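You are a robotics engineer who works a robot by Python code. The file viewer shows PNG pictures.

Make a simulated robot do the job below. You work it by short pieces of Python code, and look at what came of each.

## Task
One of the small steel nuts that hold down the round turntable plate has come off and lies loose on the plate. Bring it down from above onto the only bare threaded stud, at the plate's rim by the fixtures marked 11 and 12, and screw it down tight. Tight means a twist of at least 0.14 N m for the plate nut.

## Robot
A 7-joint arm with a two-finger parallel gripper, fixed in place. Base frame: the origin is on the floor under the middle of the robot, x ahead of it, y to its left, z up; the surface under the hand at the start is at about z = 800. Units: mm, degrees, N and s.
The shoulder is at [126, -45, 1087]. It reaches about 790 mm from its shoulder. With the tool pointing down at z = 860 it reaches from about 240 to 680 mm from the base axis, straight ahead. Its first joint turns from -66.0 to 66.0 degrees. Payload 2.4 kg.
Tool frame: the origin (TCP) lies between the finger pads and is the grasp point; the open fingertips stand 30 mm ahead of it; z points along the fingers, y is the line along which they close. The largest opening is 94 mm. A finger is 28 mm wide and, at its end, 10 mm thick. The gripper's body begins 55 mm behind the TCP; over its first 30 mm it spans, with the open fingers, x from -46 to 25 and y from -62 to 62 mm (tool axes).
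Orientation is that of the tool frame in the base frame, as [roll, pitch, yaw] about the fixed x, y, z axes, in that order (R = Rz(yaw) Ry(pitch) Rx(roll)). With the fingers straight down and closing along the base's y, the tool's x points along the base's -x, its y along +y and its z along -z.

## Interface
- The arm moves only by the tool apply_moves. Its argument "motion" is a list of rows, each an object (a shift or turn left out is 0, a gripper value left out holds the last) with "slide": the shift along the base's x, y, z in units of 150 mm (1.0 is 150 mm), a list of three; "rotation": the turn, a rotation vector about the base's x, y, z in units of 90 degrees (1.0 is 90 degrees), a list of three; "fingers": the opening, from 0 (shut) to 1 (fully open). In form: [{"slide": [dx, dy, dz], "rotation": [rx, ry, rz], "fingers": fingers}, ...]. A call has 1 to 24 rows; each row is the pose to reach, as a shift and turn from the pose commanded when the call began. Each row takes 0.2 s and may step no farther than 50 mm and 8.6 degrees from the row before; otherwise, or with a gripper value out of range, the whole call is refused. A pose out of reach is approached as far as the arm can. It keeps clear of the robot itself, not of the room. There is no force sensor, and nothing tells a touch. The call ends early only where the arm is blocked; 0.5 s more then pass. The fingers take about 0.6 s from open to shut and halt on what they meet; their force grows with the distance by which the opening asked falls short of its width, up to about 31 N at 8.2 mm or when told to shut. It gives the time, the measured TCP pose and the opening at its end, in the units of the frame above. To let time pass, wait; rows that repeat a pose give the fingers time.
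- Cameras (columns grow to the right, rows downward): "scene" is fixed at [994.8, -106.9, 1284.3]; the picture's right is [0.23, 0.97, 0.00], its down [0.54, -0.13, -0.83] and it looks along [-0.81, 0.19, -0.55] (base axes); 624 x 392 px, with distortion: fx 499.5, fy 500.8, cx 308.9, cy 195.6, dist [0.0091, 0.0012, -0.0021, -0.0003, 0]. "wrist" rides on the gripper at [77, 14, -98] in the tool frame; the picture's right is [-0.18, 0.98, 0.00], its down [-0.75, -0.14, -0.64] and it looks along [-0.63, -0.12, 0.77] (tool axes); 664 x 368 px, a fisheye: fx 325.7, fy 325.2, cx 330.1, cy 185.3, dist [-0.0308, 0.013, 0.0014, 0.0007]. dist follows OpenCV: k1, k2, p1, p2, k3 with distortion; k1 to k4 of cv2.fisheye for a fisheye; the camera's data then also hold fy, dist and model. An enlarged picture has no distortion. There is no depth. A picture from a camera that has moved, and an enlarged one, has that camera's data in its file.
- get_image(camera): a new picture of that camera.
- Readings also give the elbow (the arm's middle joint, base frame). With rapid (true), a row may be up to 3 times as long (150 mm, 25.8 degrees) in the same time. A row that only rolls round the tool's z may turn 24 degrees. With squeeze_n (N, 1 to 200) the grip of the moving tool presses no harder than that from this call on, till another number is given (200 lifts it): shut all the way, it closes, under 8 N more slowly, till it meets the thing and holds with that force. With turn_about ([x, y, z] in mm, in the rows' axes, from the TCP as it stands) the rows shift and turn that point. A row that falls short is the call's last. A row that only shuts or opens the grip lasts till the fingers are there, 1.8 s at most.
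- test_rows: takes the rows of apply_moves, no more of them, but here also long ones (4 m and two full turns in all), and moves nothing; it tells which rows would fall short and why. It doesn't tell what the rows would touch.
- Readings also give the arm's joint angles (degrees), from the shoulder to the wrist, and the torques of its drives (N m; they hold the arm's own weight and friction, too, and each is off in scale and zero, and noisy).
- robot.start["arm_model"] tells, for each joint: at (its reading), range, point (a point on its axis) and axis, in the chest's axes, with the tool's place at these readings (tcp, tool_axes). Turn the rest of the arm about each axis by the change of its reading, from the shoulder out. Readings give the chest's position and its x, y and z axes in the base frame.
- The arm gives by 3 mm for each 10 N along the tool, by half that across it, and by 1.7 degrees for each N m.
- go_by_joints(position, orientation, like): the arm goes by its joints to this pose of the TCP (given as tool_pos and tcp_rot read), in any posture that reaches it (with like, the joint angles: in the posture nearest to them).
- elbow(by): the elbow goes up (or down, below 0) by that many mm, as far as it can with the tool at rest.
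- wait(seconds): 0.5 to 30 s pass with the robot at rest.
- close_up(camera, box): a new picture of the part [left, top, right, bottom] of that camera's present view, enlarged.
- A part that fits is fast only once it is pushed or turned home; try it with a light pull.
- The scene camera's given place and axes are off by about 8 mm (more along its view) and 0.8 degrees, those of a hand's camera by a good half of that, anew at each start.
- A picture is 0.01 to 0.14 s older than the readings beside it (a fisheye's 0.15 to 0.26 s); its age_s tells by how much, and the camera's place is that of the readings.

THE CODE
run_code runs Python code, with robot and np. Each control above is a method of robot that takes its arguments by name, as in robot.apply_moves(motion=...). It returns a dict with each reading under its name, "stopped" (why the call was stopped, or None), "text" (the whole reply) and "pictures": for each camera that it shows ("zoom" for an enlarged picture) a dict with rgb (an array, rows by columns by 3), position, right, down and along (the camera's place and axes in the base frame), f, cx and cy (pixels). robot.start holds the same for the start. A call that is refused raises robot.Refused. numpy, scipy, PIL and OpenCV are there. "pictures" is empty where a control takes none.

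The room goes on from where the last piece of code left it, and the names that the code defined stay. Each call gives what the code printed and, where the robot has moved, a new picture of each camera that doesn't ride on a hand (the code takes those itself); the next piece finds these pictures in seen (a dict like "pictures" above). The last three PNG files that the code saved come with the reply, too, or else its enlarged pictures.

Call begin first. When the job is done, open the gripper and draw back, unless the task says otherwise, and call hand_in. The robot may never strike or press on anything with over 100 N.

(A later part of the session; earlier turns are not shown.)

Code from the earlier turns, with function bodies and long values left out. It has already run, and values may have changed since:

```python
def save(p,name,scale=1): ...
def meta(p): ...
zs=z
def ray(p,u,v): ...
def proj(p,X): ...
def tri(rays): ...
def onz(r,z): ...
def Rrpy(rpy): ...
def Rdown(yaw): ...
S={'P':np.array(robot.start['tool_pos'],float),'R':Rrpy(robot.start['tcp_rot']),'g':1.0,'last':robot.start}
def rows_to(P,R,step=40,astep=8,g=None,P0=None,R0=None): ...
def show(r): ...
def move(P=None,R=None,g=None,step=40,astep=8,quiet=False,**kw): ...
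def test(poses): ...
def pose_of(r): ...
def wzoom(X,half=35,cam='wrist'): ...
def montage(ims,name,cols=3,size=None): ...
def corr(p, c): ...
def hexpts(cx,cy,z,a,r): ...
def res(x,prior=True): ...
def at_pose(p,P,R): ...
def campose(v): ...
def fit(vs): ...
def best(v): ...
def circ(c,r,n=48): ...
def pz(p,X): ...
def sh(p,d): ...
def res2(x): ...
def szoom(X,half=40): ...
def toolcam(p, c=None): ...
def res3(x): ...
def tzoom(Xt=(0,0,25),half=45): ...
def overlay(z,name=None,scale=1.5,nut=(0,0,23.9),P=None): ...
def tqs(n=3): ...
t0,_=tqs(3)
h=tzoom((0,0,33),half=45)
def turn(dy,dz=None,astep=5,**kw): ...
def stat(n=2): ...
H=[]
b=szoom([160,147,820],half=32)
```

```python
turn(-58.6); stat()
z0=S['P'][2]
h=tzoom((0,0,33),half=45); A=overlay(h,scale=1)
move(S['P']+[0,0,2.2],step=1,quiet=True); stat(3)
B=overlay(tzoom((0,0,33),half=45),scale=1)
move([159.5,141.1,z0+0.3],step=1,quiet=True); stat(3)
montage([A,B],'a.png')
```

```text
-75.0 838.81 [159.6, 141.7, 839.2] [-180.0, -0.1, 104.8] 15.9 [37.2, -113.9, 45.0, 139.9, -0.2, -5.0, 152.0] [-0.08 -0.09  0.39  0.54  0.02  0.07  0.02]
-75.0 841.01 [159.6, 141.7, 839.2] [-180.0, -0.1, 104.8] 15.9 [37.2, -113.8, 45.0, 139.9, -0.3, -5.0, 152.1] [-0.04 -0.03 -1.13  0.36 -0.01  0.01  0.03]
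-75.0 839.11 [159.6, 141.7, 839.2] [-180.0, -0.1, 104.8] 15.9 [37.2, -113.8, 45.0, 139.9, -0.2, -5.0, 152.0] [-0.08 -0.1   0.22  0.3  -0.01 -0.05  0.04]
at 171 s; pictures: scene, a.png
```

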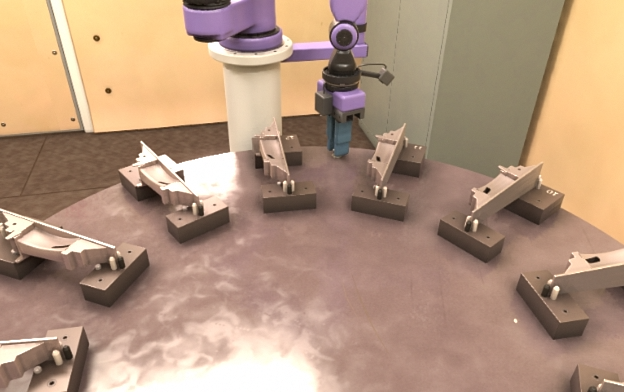

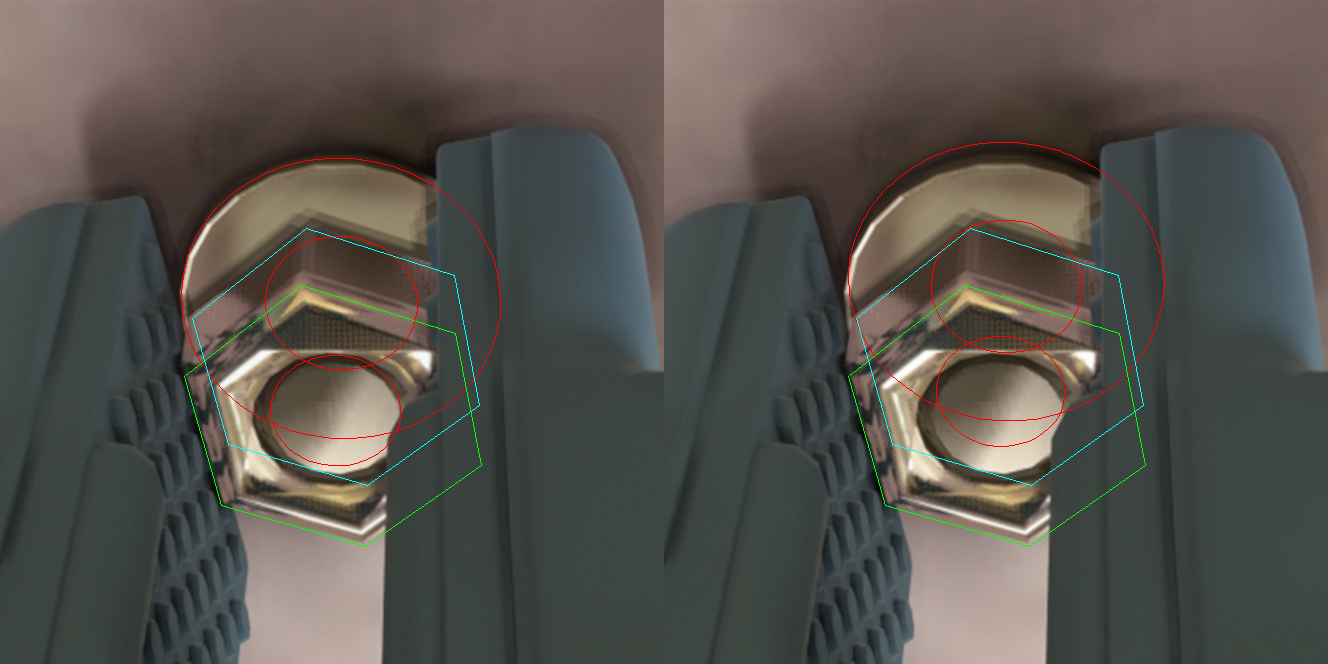

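```python
def rewind(a=300):
    move(g=0.36,quiet=True); robot.wait(seconds=0.5)
    turn(a,dz=0,astep=7)
    d,r=stat(2)
    return d
rewind()
A=overlay(tzoom((0,0,33),half=45),scale=1)
move(g=0.0,quiet=True); stat(2)
B=overlay(tzoom((0,0,33),half=45),scale=1)
montage([A,B],'a.png')
```

```text
225.0 839.11 [159.0, 142.2, 839.0] [-179.9, 0.0, 44.9] 34.1 [31.5, -109.3, 45.2, 142.4, -0.9, -7.7, -146.1] [-0.09 -0.03  0.39  0.51  0.   -0.02  0.01]
225.0 839.11 [159.2, 142.0, 839.0] [180.0, 0.0, 44.9] 16.2 [31.5, -109.3, 45.2, 142.5, -0.4, -7.6, -146.7] [-0.57 -0.44  0.41  0.12  0.   -0.13 -0.02]
at 185 s; pictures: scene, a.png
```

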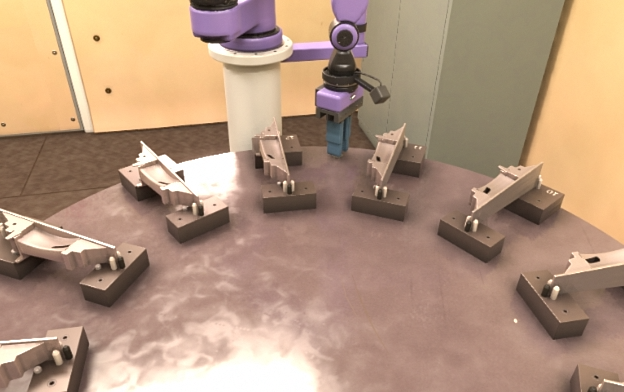

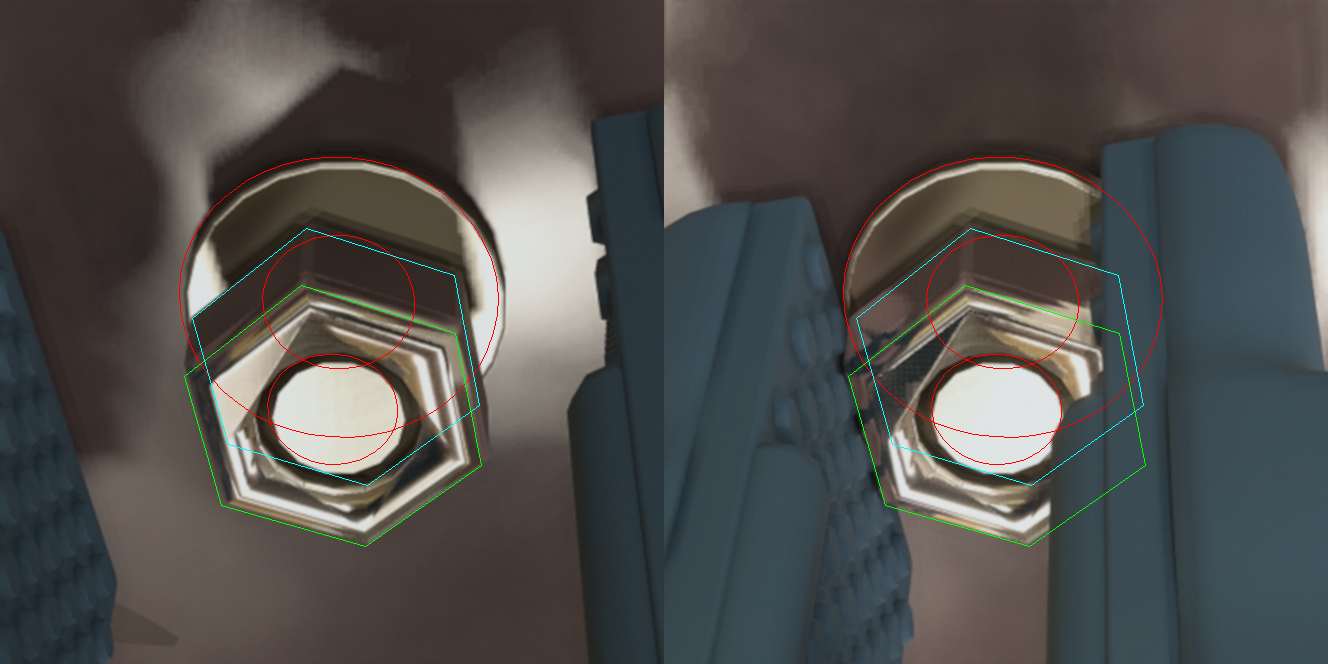

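```python
total=310
def stroke(piece=60,lim=0.09):
    global total
    while S['yaw']>-74:
        dy=max(-piece,-75-S['yaw'])
        r=turn(dy); total-=dy
        d,r=stat(2)
        if d[6]>lim or abs(d[2]-0.2)>2.2 or r['width']>16.8 or r['stopped']: return False
    return True
H=[]
for k in range(3):
    ok=stroke(); H.append(overlay(tzoom((0,0,33),half=45),scale=1))
    if not ok: break
    rewind(); move(g=0.0,quiet=True); stat(1)
print(total); montage(H,'a.png'); b=szoom([160,147,820],half=32); save(b,'b.png',2)
```

```text
165.0 838.86 [159.2, 141.9, 838.8] [-179.9, 0.0, -14.9] 16.2 [37.4, -113.9, 45.2, 139.8, -0.7, -5.1, -88.0] [-0.1  -0.06  0.2   0.45 -0.01  0.03 -0.01]
105.0 838.61 [159.1, 141.9, 838.5] [-179.9, 0.1, -74.7] 16.2 [37.5, -114.2, 45.2, 139.7, 1.2, -5.0, -29.9] [-0.1  -0.04  0.21  0.45 -0.06  0.05  0.02]
45.0 838.36 [159.1, 142.0, 838.3] [-179.9, 0.0, -135.0] 16.2 [35.8, -112.9, 45.3, 140.4, 1.2, -5.6, 30.8] [-0.03  0.11 -1.27  0.34  0.01  0.02  0.  ]
-15.0 838.11 [159.7, 140.7, 837.9] [-179.9, 0.0, 165.1] 16.2 [39.4, -115.4, 45.4, 138.7, -0.7, -4.0, 91.8] [-0.25 -0.05 -0.85  0.18  0.02 -0.04 -0.03]
-75.0 837.86 [159.8, 140.7, 837.7] [-179.9, -0.1, 105.5] 16.2 [37.9, -114.3, 45.4, 139.4, -0.5, -4.7, 151.6] [-0.08 -0.08 -1.91  0.3  -0.    0.02  0.01]
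225.0 837.86 [159.1, 141.2, 838.1] [-180.0, 0.1, 44.8] 34.0 [30.3, -108.4, 45.3, 142.9, 0.0, -8.3, -146.8] [-0.15  0.05  0.51  0.55  0.01 -0.01  0.06]
225.0 837.86 [159.2, 141.2, 838.1] [-180.0, 0.1, 44.8] 16.0 [30.3, -108.4, 45.3, 142.9, 0.1, -8.3, -146.9] [-0.17  0.04  0.24  0.52 -0.03 -0.03  0.04]
165.0 837.61 [160.0, 140.5, 837.5] [-179.9, -0.1, -15.1] 16.0 [36.9, -113.7, 45.3, 140.0, 1.6, -5.4, -89.8] [-0.82 -1.3   0.61  0.79 -0.08  0.21  0.03]
105.0 837.36 [159.8, 140.3, 837.3] [180.0, -0.1, -75.1] 16.0 [36.4, -113.2, 45.4, 140.1, 0.6, -5.2, -28.7] [-0.13  0.13 -0.36 -1.12 -0.02 -0.38  0.08]
45.0 837.11 [159.6, 139.6, 837.8] [-180.0, -0.2, -135.2] 16.0 [37.9, -114.3, 45.4, 139.3, -1.0, -4.6, 32.5] [-0.52  0.05 -0.59 -1.36  0.   -0.6   0.04]
-15.0 836.86 [159.5, 139.9, 837.6] [-179.9, -0.2, 165.2] 16.0 [36.7, -113.4, 45.5, 140.0, -1.6, -5.5, 93.1] [-0.17  0.13  0.35  0.36  0.    0.   -0.02]
-75.0 836.61 [159.7, 140.1, 837.4] [179.8, 0.0, 105.1] 16.0 [37.5, -114.1, 45.5, 139.7, 0.7, -5.4, 150.9] [ 0.2  -0.1   1.02  1.89  0.    0.55  0.04]
225.0 836.61 [160.0, 140.0, 836.2] [180.0, 0.0, 44.8] 34.2 [28.3, -106.8, 45.7, 143.8, -0.4, -9.6, -146.0] [-0.04 -0.08  0.39  0.52  0.   -0.01  0.04]
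225.0 836.61 [160.0, 139.8, 836.2] [179.9, 0.0, 44.8] 15.9 [28.3, -106.8, 45.7, 143.8, -0.3, -9.6, -146.0] [-0.25  0.12  0.26  0.45 -0.01 -0.05  0.01]
165.0 836.36 [159.9, 140.0, 835.9] [180.0, 0.1, -15.0] 15.9 [35.0, -112.1, 45.6, 140.7, -0.7, -6.3, -87.3] [-0.16 -0.04  0.2   0.24  0.01 -0.04  0.  ]
105.0 836.11 [160.0, 140.1, 835.7] [180.0, 0.0, -75.0] 15.9 [38.3, -114.7, 45.7, 139.2, 0.2, -5.0, -28.8] [-0.05 -0.1   0.26  0.32 -0.06  0.02  0.02]
45.0 835.86 [159.2, 141.0, 836.0] [-180.0, 0.1, -134.9] 15.9 [38.3, -114.7, 45.8, 139.1, 0.8, -4.9, 30.5] [-0.18  0.04  0.22  0.31 -0.02  0.03  0.04]
-15.0 835.61 [159.3, 140.9, 835.8] [-180.0, 0.1, 164.9] 15.9 [37.4, -114.0, 45.8, 139.5, 0.6, -5.3, 91.1] [-0.05  0.05 -1.29  0.39 -0.03  0.01  0.04]
-75.0 835.36 [159.2, 140.8, 835.5] [-179.9, 0.0, 104.9] 15.9 [39.9, -115.8, 45.9, 138.3, -0.4, -4.1, 151.4] [-0.18 -0.   -0.76  0.11 -0.04 -0.04  0.02]
225.0 835.36 [159.4, 141.1, 834.7] [180.0, 0.2, 45.2] 34.2 [31.3, -109.2, 45.9, 142.2, -0.5, -7.9, -146.7] [-0.11 -0.05  0.44  0.52 -0.01 -0.01  0.06]
225.0 835.36 [159.5, 140.8, 834.8] [179.9, 0.2, 45.2] 16.1 [31.2, -109.2, 45.9, 142.2, -0.2, -7.9, -147.0] [-0.54 -0.45  0.12  0.26 -0.01 -0.16 -0.02]
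1210.0
at 286 s; pictures: scene, a.png, b.png
```

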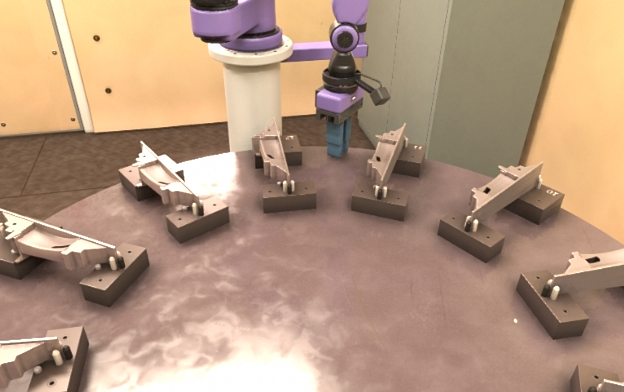

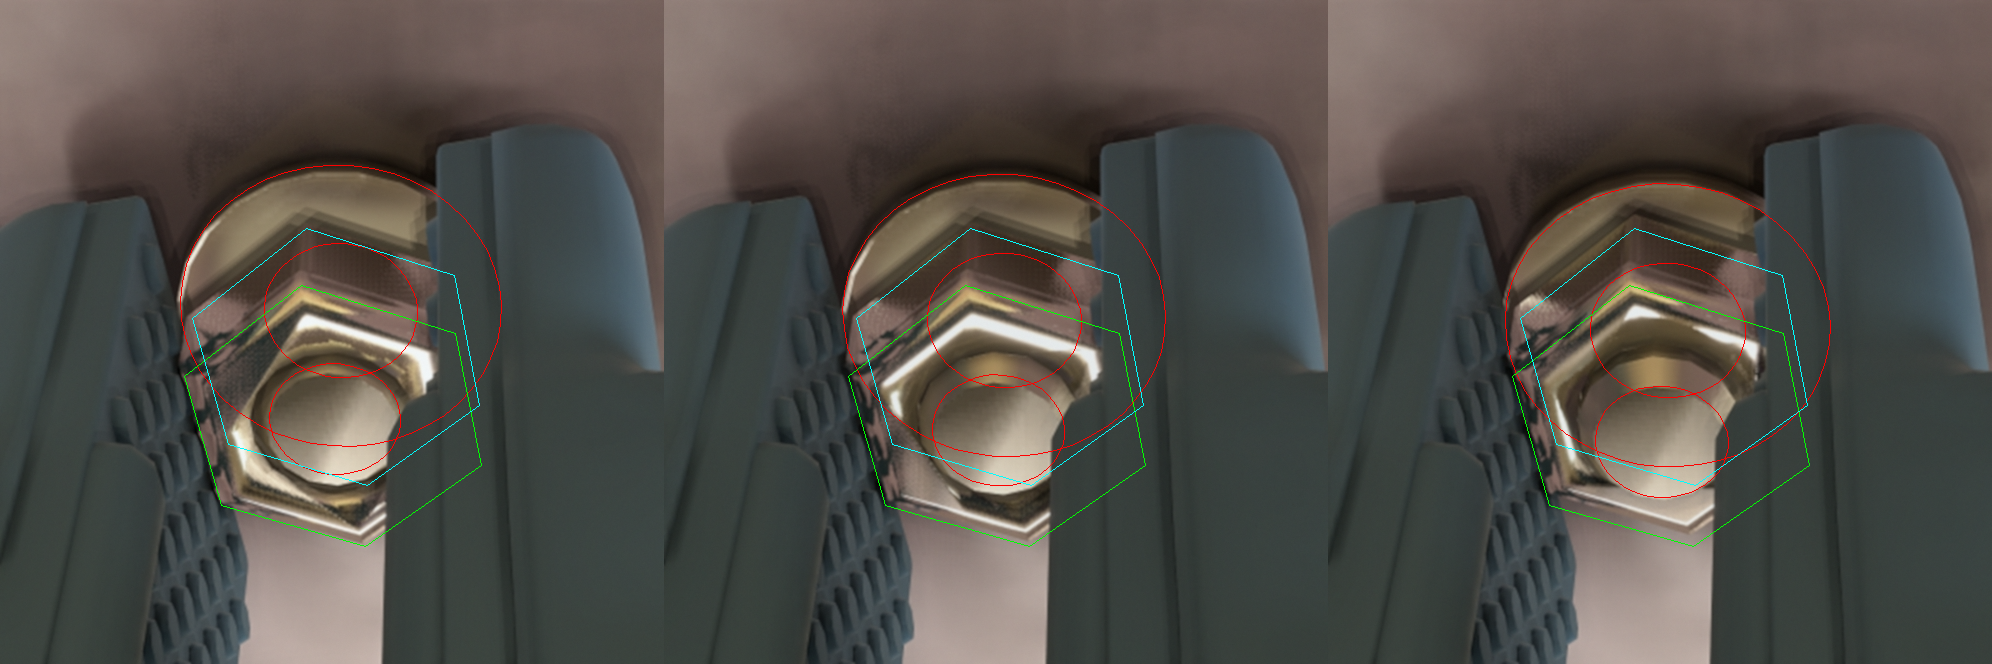

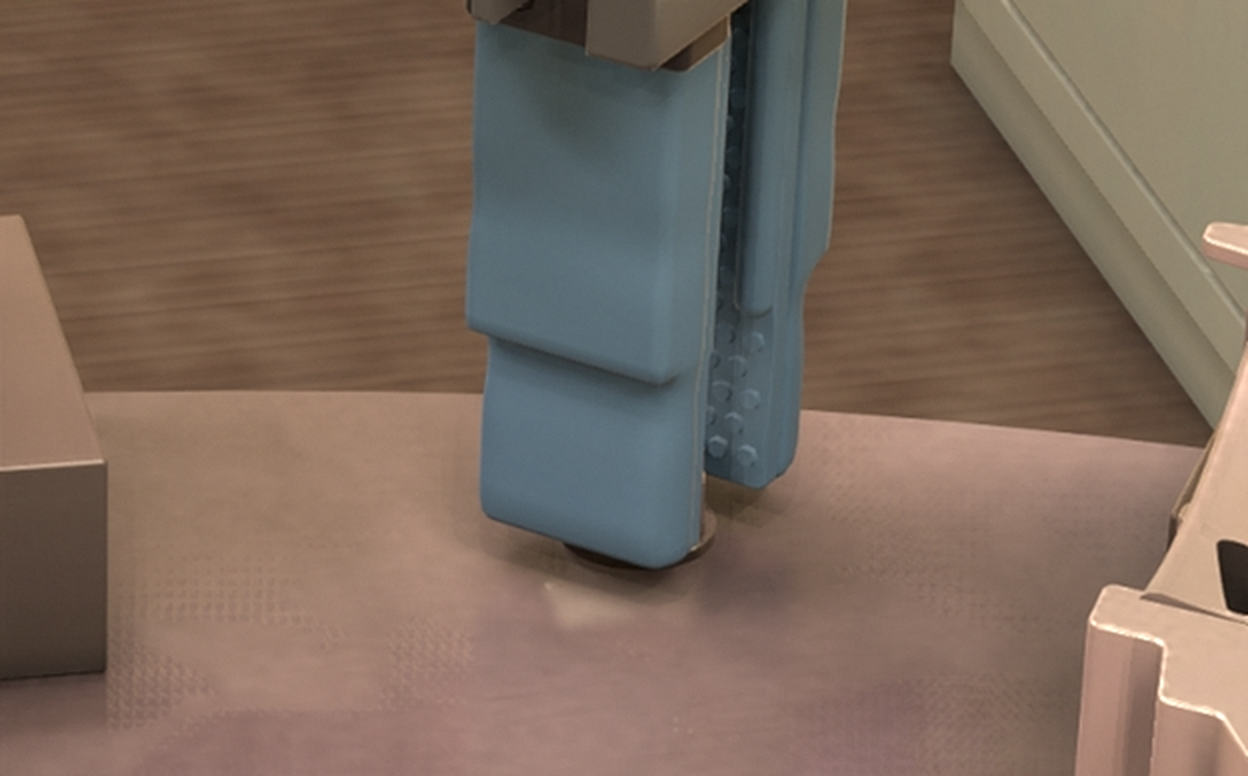

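```python
H=[]
for k in range(2):
    ok=stroke(piece=30 if k==0 else 20,lim=0.1); H.append(overlay(tzoom((0,0,33),half=45),scale=1))
    if not ok: break
    rewind(); move(g=0.0,quiet=True); stat(1)
print(total); montage(H,'a.png'); b=szoom([160,147,820],half=32); save(b,'b.png',2)
```

```text
195.0 835.23 [159.5, 140.8, 834.6] [179.9, 0.0, 14.8] 16.1 [34.8, -112.0, 45.8, 140.7, 0.6, -6.4, -118.0] [-0.81 -1.19  0.2   0.33 -0.16 -0.04  0.06]
165.0 835.11 [159.5, 140.8, 834.5] [179.9, 0.1, -14.9] 16.1 [37.9, -114.4, 45.9, 139.3, 0.2, -5.1, -88.8] [-0.15  0.08  0.21  0.37  0.   -0.01  0.04]
135.0 834.98 [159.5, 140.8, 834.4] [-180.0, 0.1, -45.0] 16.1 [38.2, -114.6, 45.9, 139.2, 0.2, -5.1, -58.8] [-0.23  0.07  0.1   0.36 -0.   -0.01  0.02]
105.0 834.86 [159.5, 140.8, 834.3] [-179.9, 0.0, -75.0] 16.1 [39.2, -115.4, 45.9, 138.7, 0.5, -4.6, -29.3] [-0.11 -0.05  0.06  0.16 -0.02 -0.    0.02]
75.0 834.73 [159.3, 141.5, 836.3] [-179.8, 0.0, -105.3] 16.1 [36.9, -113.9, 45.9, 139.7, 2.4, -5.6, 0.0] [-0.95 -1.21  0.34  0.44 -0.1   0.08  0.04]
45.0 834.61 [159.3, 141.5, 836.2] [-179.8, 0.1, -135.5] 16.1 [36.7, -113.7, 46.0, 139.8, 2.6, -5.7, 29.9] [-0.92 -1.17  0.25  0.56 -0.08  0.06  0.02]
15.0 834.48 [159.5, 141.5, 836.1] [-179.9, -0.1, -164.8] 16.1 [36.5, -113.3, 46.0, 139.8, 0.3, -5.8, 61.4] [-0.07 -0.02  0.25  0.5   0.03  0.03  0.08]
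-15.0 834.36 [159.0, 141.6, 836.0] [-179.9, 0.1, 165.5] 17.2 [40.8, -116.7, 46.1, 137.8, 1.0, -3.8, 89.4] [ 0.3   0.38  0.05  0.25  0.33 -0.02  0.4 ]
1450.0
at 307 s; pictures: scene, a.png, b.png
```

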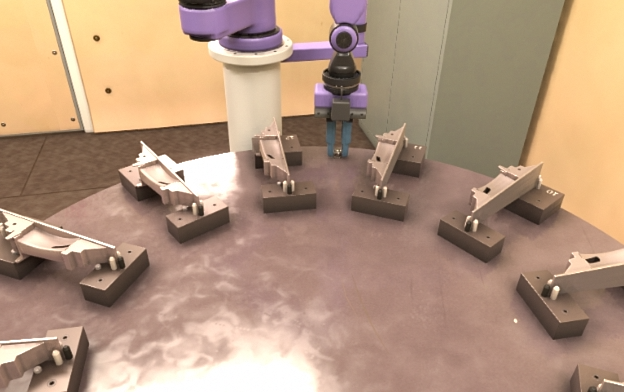

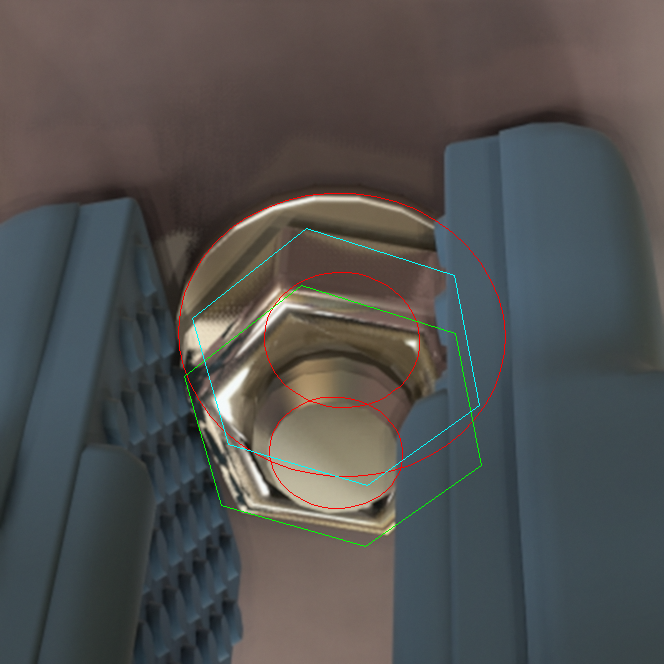

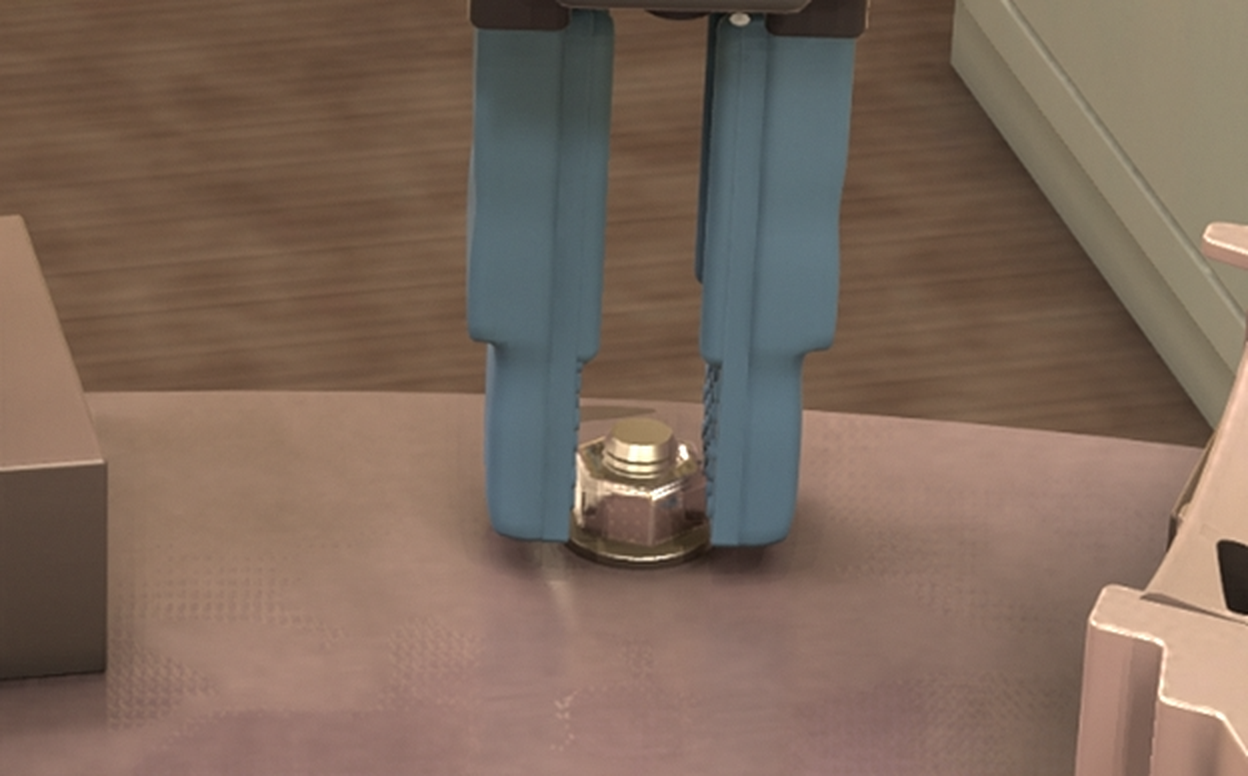

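```python
tl,r=tqs(8); print('loaded',np.round(tl,3),r['width'])
move(g=0.36,quiet=True); tu,r=tqs(8); print('free',np.round(tu,3),r['width']); print('diff',np.round(tl-tu,3))
h=tzoom((0,0,28),half=40); overlay(h,'a.png'); hA=h
p=seen['scene']; 
b=robot.close_up(camera='scene',box=[322,143,354,163])['pictures']['zoom']; save(b,'b.png',2); print(meta(b))
```

```text
loaded [ 0.479  0.624 -5.75  -0.253  0.345 -0.07   0.352] 17.2
free [ 0.04   0.205 -5.669 -0.163 -0.006 -0.047  0.002] 34.3
diff [ 0.439  0.419 -0.081 -0.09   0.351 -0.023  0.35 ]
{'position': array([ 994.8, -106.9, 1284.3]), 'right': array([0.23  , 0.9732, 0.    ]), 'down': array([ 0.5393, -0.1274, -0.8324]), 'along': array([-0.8101,  0.1914, -0.5542]), 'f': 7823.3, 'cx': -143.4, 'cy': 859.5, 'age_s': 0.038}
at 316 s; pictures: scene, a.png, b.png
```

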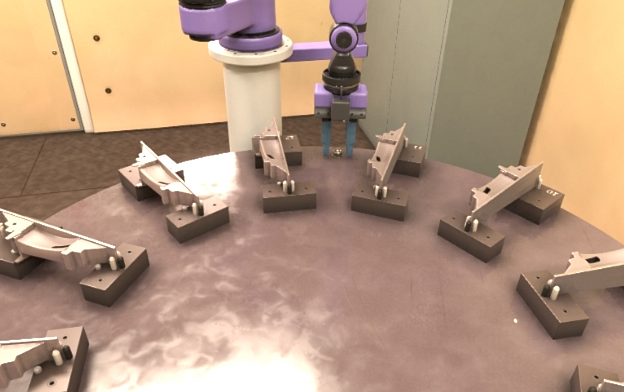

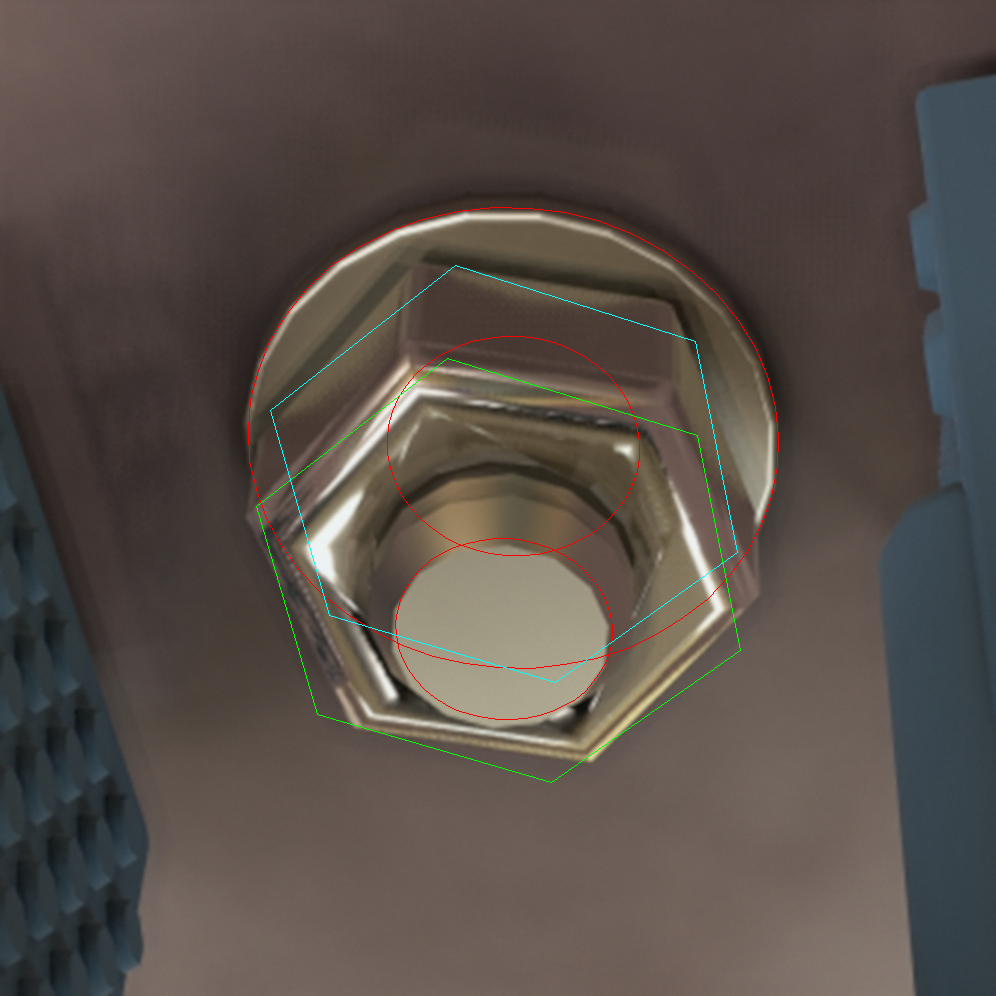

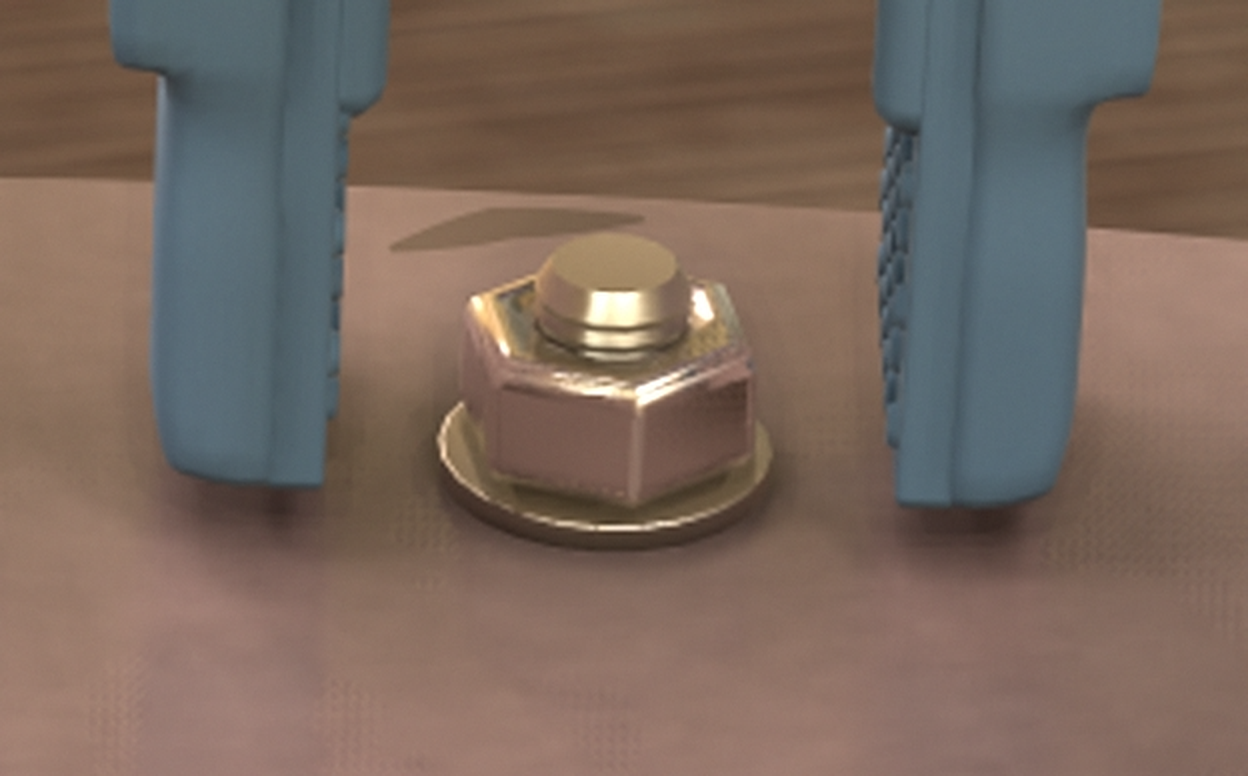

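```python
q=toolcam(hA)
Tt=np.array([onz(ray(q,u/1.5,v/1.5),24.3) for u,v in [(408,360),(672,384),(757,598),(592,761),(357,726),(250,513)]]); c=Tt.mean(0)
ang=np.degrees(np.arctan2(Tt[:,1]-c[1],Tt[:,0]-c[0])); off=np.mean((ang+30)%60-30); print(np.round(c,2),ang.round(1),off)
turn(-off-2,dz=0,astep=3); stat(1)
move(g=0.0,quiet=True); stat(3)
while S['yaw']>-14.9:
    turn(max(-3.5,-15-S['yaw']),dz=0,astep=2); stat(3)
move(g=0.36,quiet=True); stat(3)
hB=tzoom((0,0,28),half=40)
b2=robot.close_up(camera='scene',box=[322,143,354,163])['pictures']['zoom']
montage([b,b2],'b.png',cols=2); montage([hA,hB],'a.png',cols=2)
```

```text
[ 0.45  0.27 24.3 ] [ -10.9   49.6  110.1  171.5 -131.1  -66.9] -9.618475489593914
-7.4 834.36 [158.9, 141.6, 836.0] [-179.8, -0.1, 172.7] 34.3 [39.5, -115.7, 46.0, 138.5, 0.7, -4.4, 82.9] [-0.04 -0.08  0.09  0.24  0.   -0.02  0.04]
-7.4 834.36 [158.9, 141.6, 836.0] [-179.9, 0.0, 172.8] 16.4 [39.5, -115.7, 46.0, 138.5, 0.9, -4.5, 82.5] [-0.11 -0.05  0.09  0.24  0.07 -0.01  0.1 ]
-10.9 834.36 [158.6, 142.2, 833.9] [179.9, 0.2, 169.9] 16.5 [39.8, -116.1, 46.0, 138.4, 1.5, -4.5, 84.9] [0.1  0.16 0.24 0.38 0.43 0.   0.45]
-14.4 834.36 [158.6, 142.2, 833.9] [-179.9, 0.0, 166.0] 16.8 [40.7, -116.7, 46.1, 138.0, 0.4, -4.0, 89.5] [ 0.25  0.23  0.74  0.07  0.27 -0.05  0.37]
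-15.0 834.36 [158.6, 142.3, 833.9] [-179.9, 0.0, 165.7] 16.8 [40.8, -116.8, 46.1, 137.9, 0.0, -3.9, 90.2] [0.39 0.24 0.16 0.14 0.32 0.02 0.39]
-15.0 834.36 [158.7, 142.2, 833.9] [-179.9, 0.0, 165.1] 34.1 [40.9, -116.8, 46.1, 137.8, 0.1, -3.8, 90.8] [-0.14 -0.09  0.2   0.23 -0.01 -0.01  0.02]
at 328 s; pictures: scene, b.png, a.png
```

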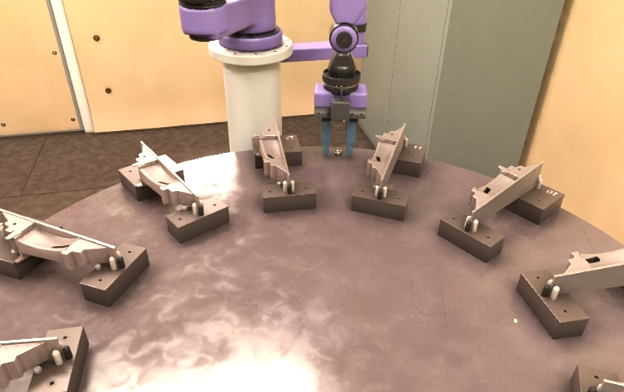

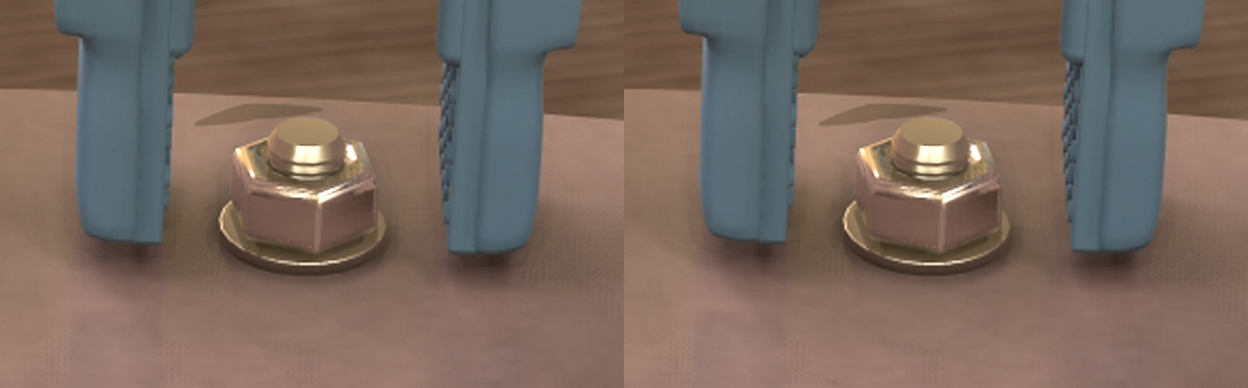

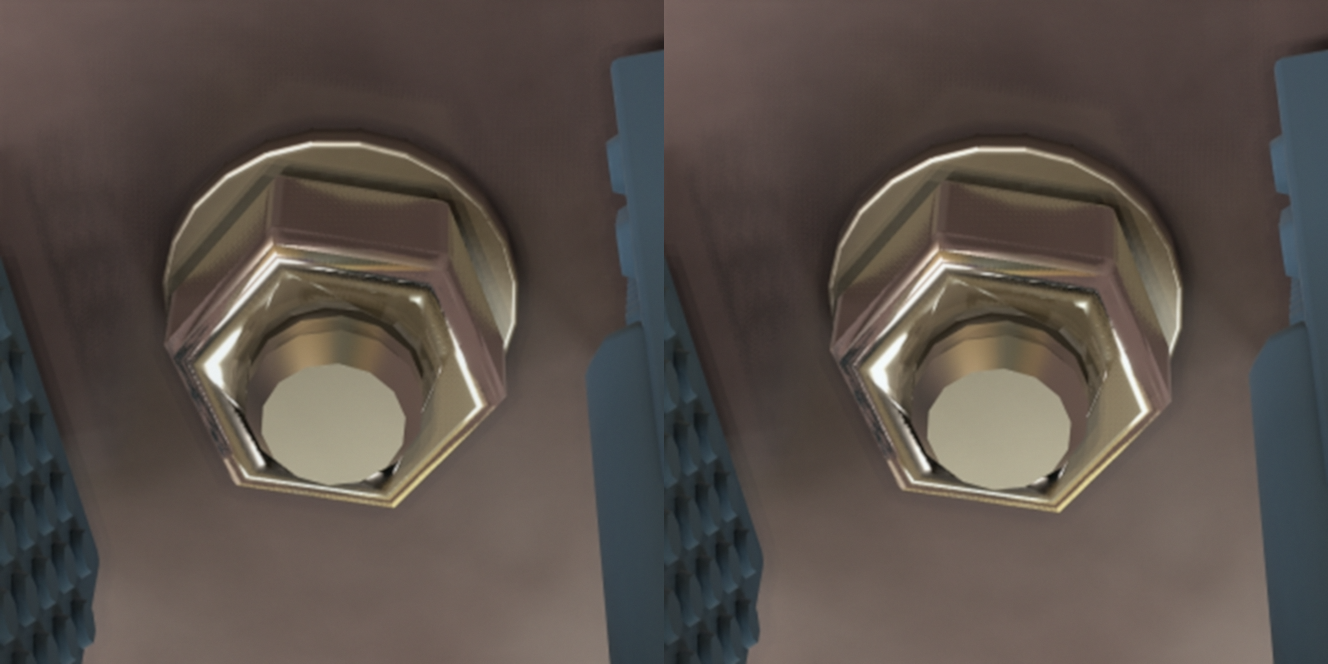

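```python
move([159.5,141.1,865],step=6,quiet=True)
move([159.5,141.1,970],Rdown(0),step=20,quiet=True)
move([380,100,1035],g=1.0,step=30,quiet=True); r=robot.wait(seconds=1.0); S['last']=r; show(r)
s1=robot.get_image(camera='scene')['pictures']['scene']; s0=robot.start['pictures']['scene']
montage([s0,s1],'c.png',cols=2)
b3=robot.close_up(camera='scene',box=[285,120,390,185])['pictures']['zoom']; montage([zs,b3],'b.png',cols=2)
wf=robot.get_image(camera='wrist')['pictures']['wrist']; save(wf,'w.png',2)
```

```text
t 334.4 pos [381.3, 98.2, 1037.1] rot [179.9, 0.0, -180.0] w 94.1 q [41.5, -75.1, 18.1, 112.3, 0.1, 49.6, 33.5] tq [0.08, 0.07, -5.6, -3.57, 0.01, -0.07, 0.01] stop None
at 334 s; pictures: scene, c.png, b.png, w.png
```

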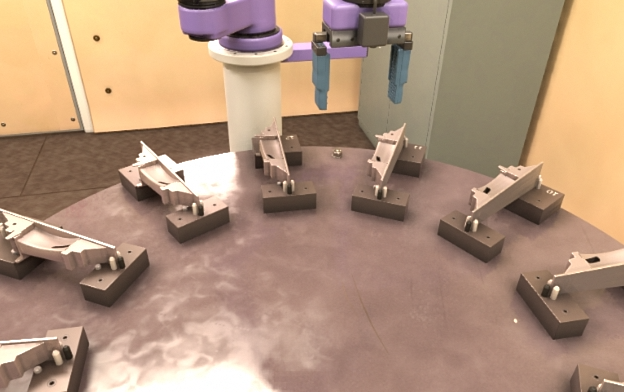

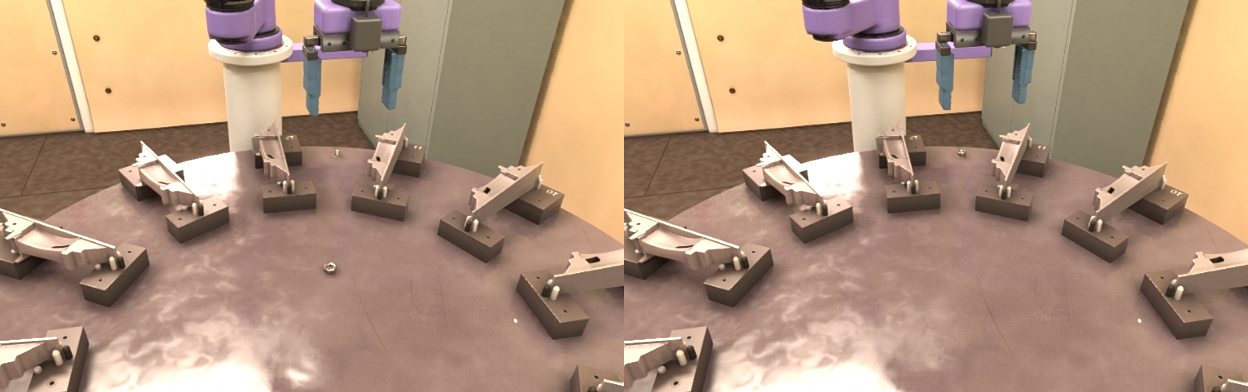

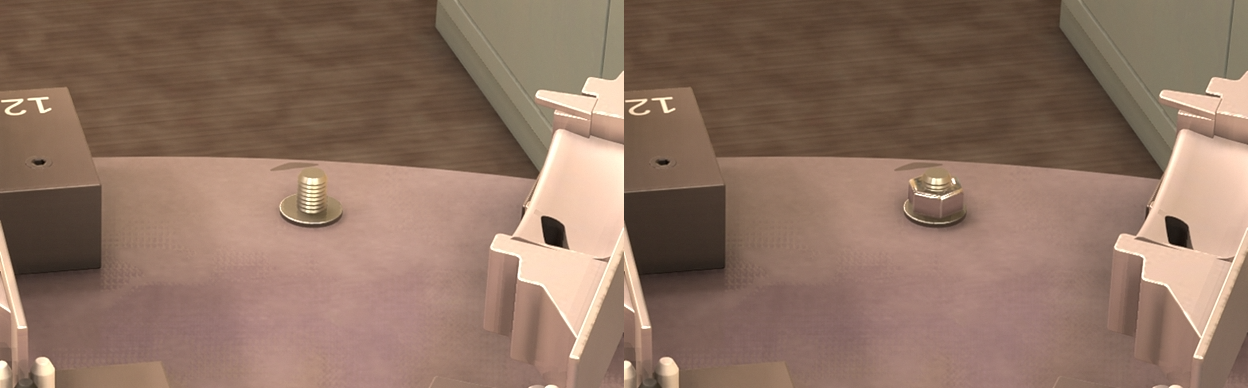

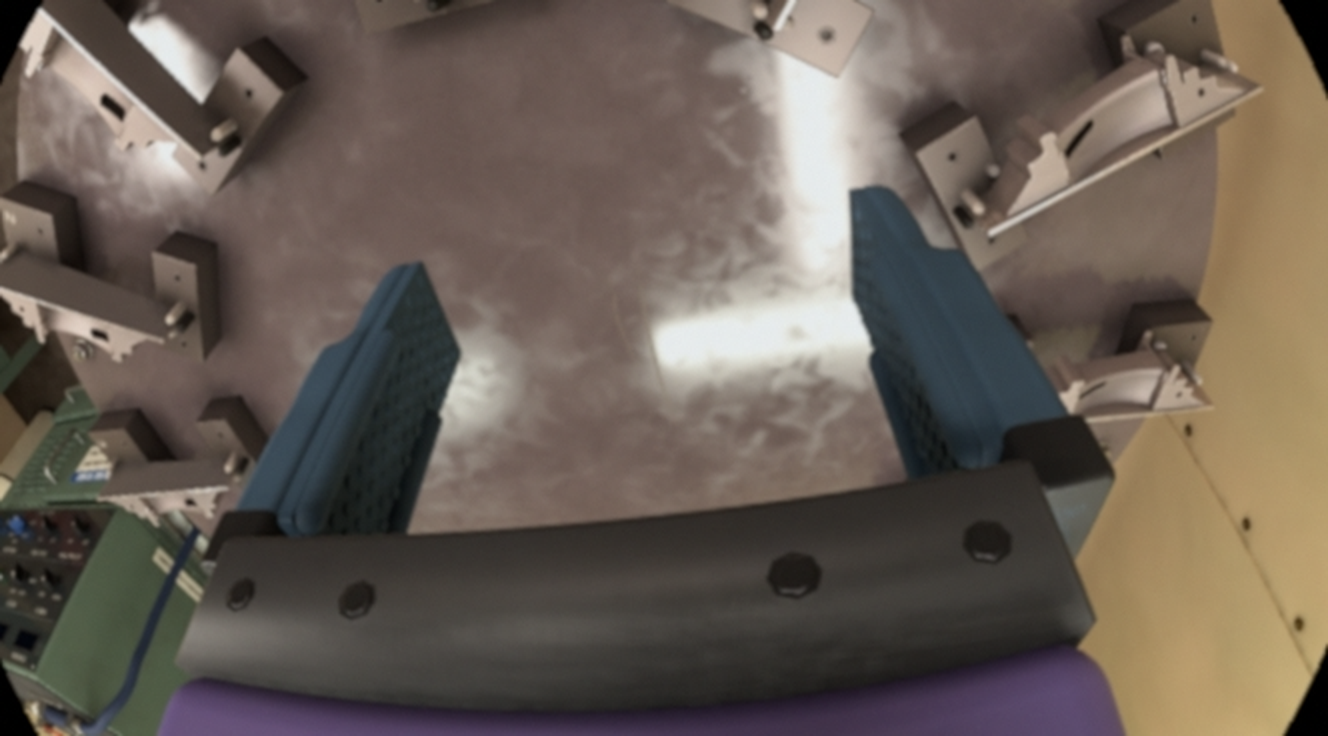

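Request:
hand_in()

```text
Handed in.
```

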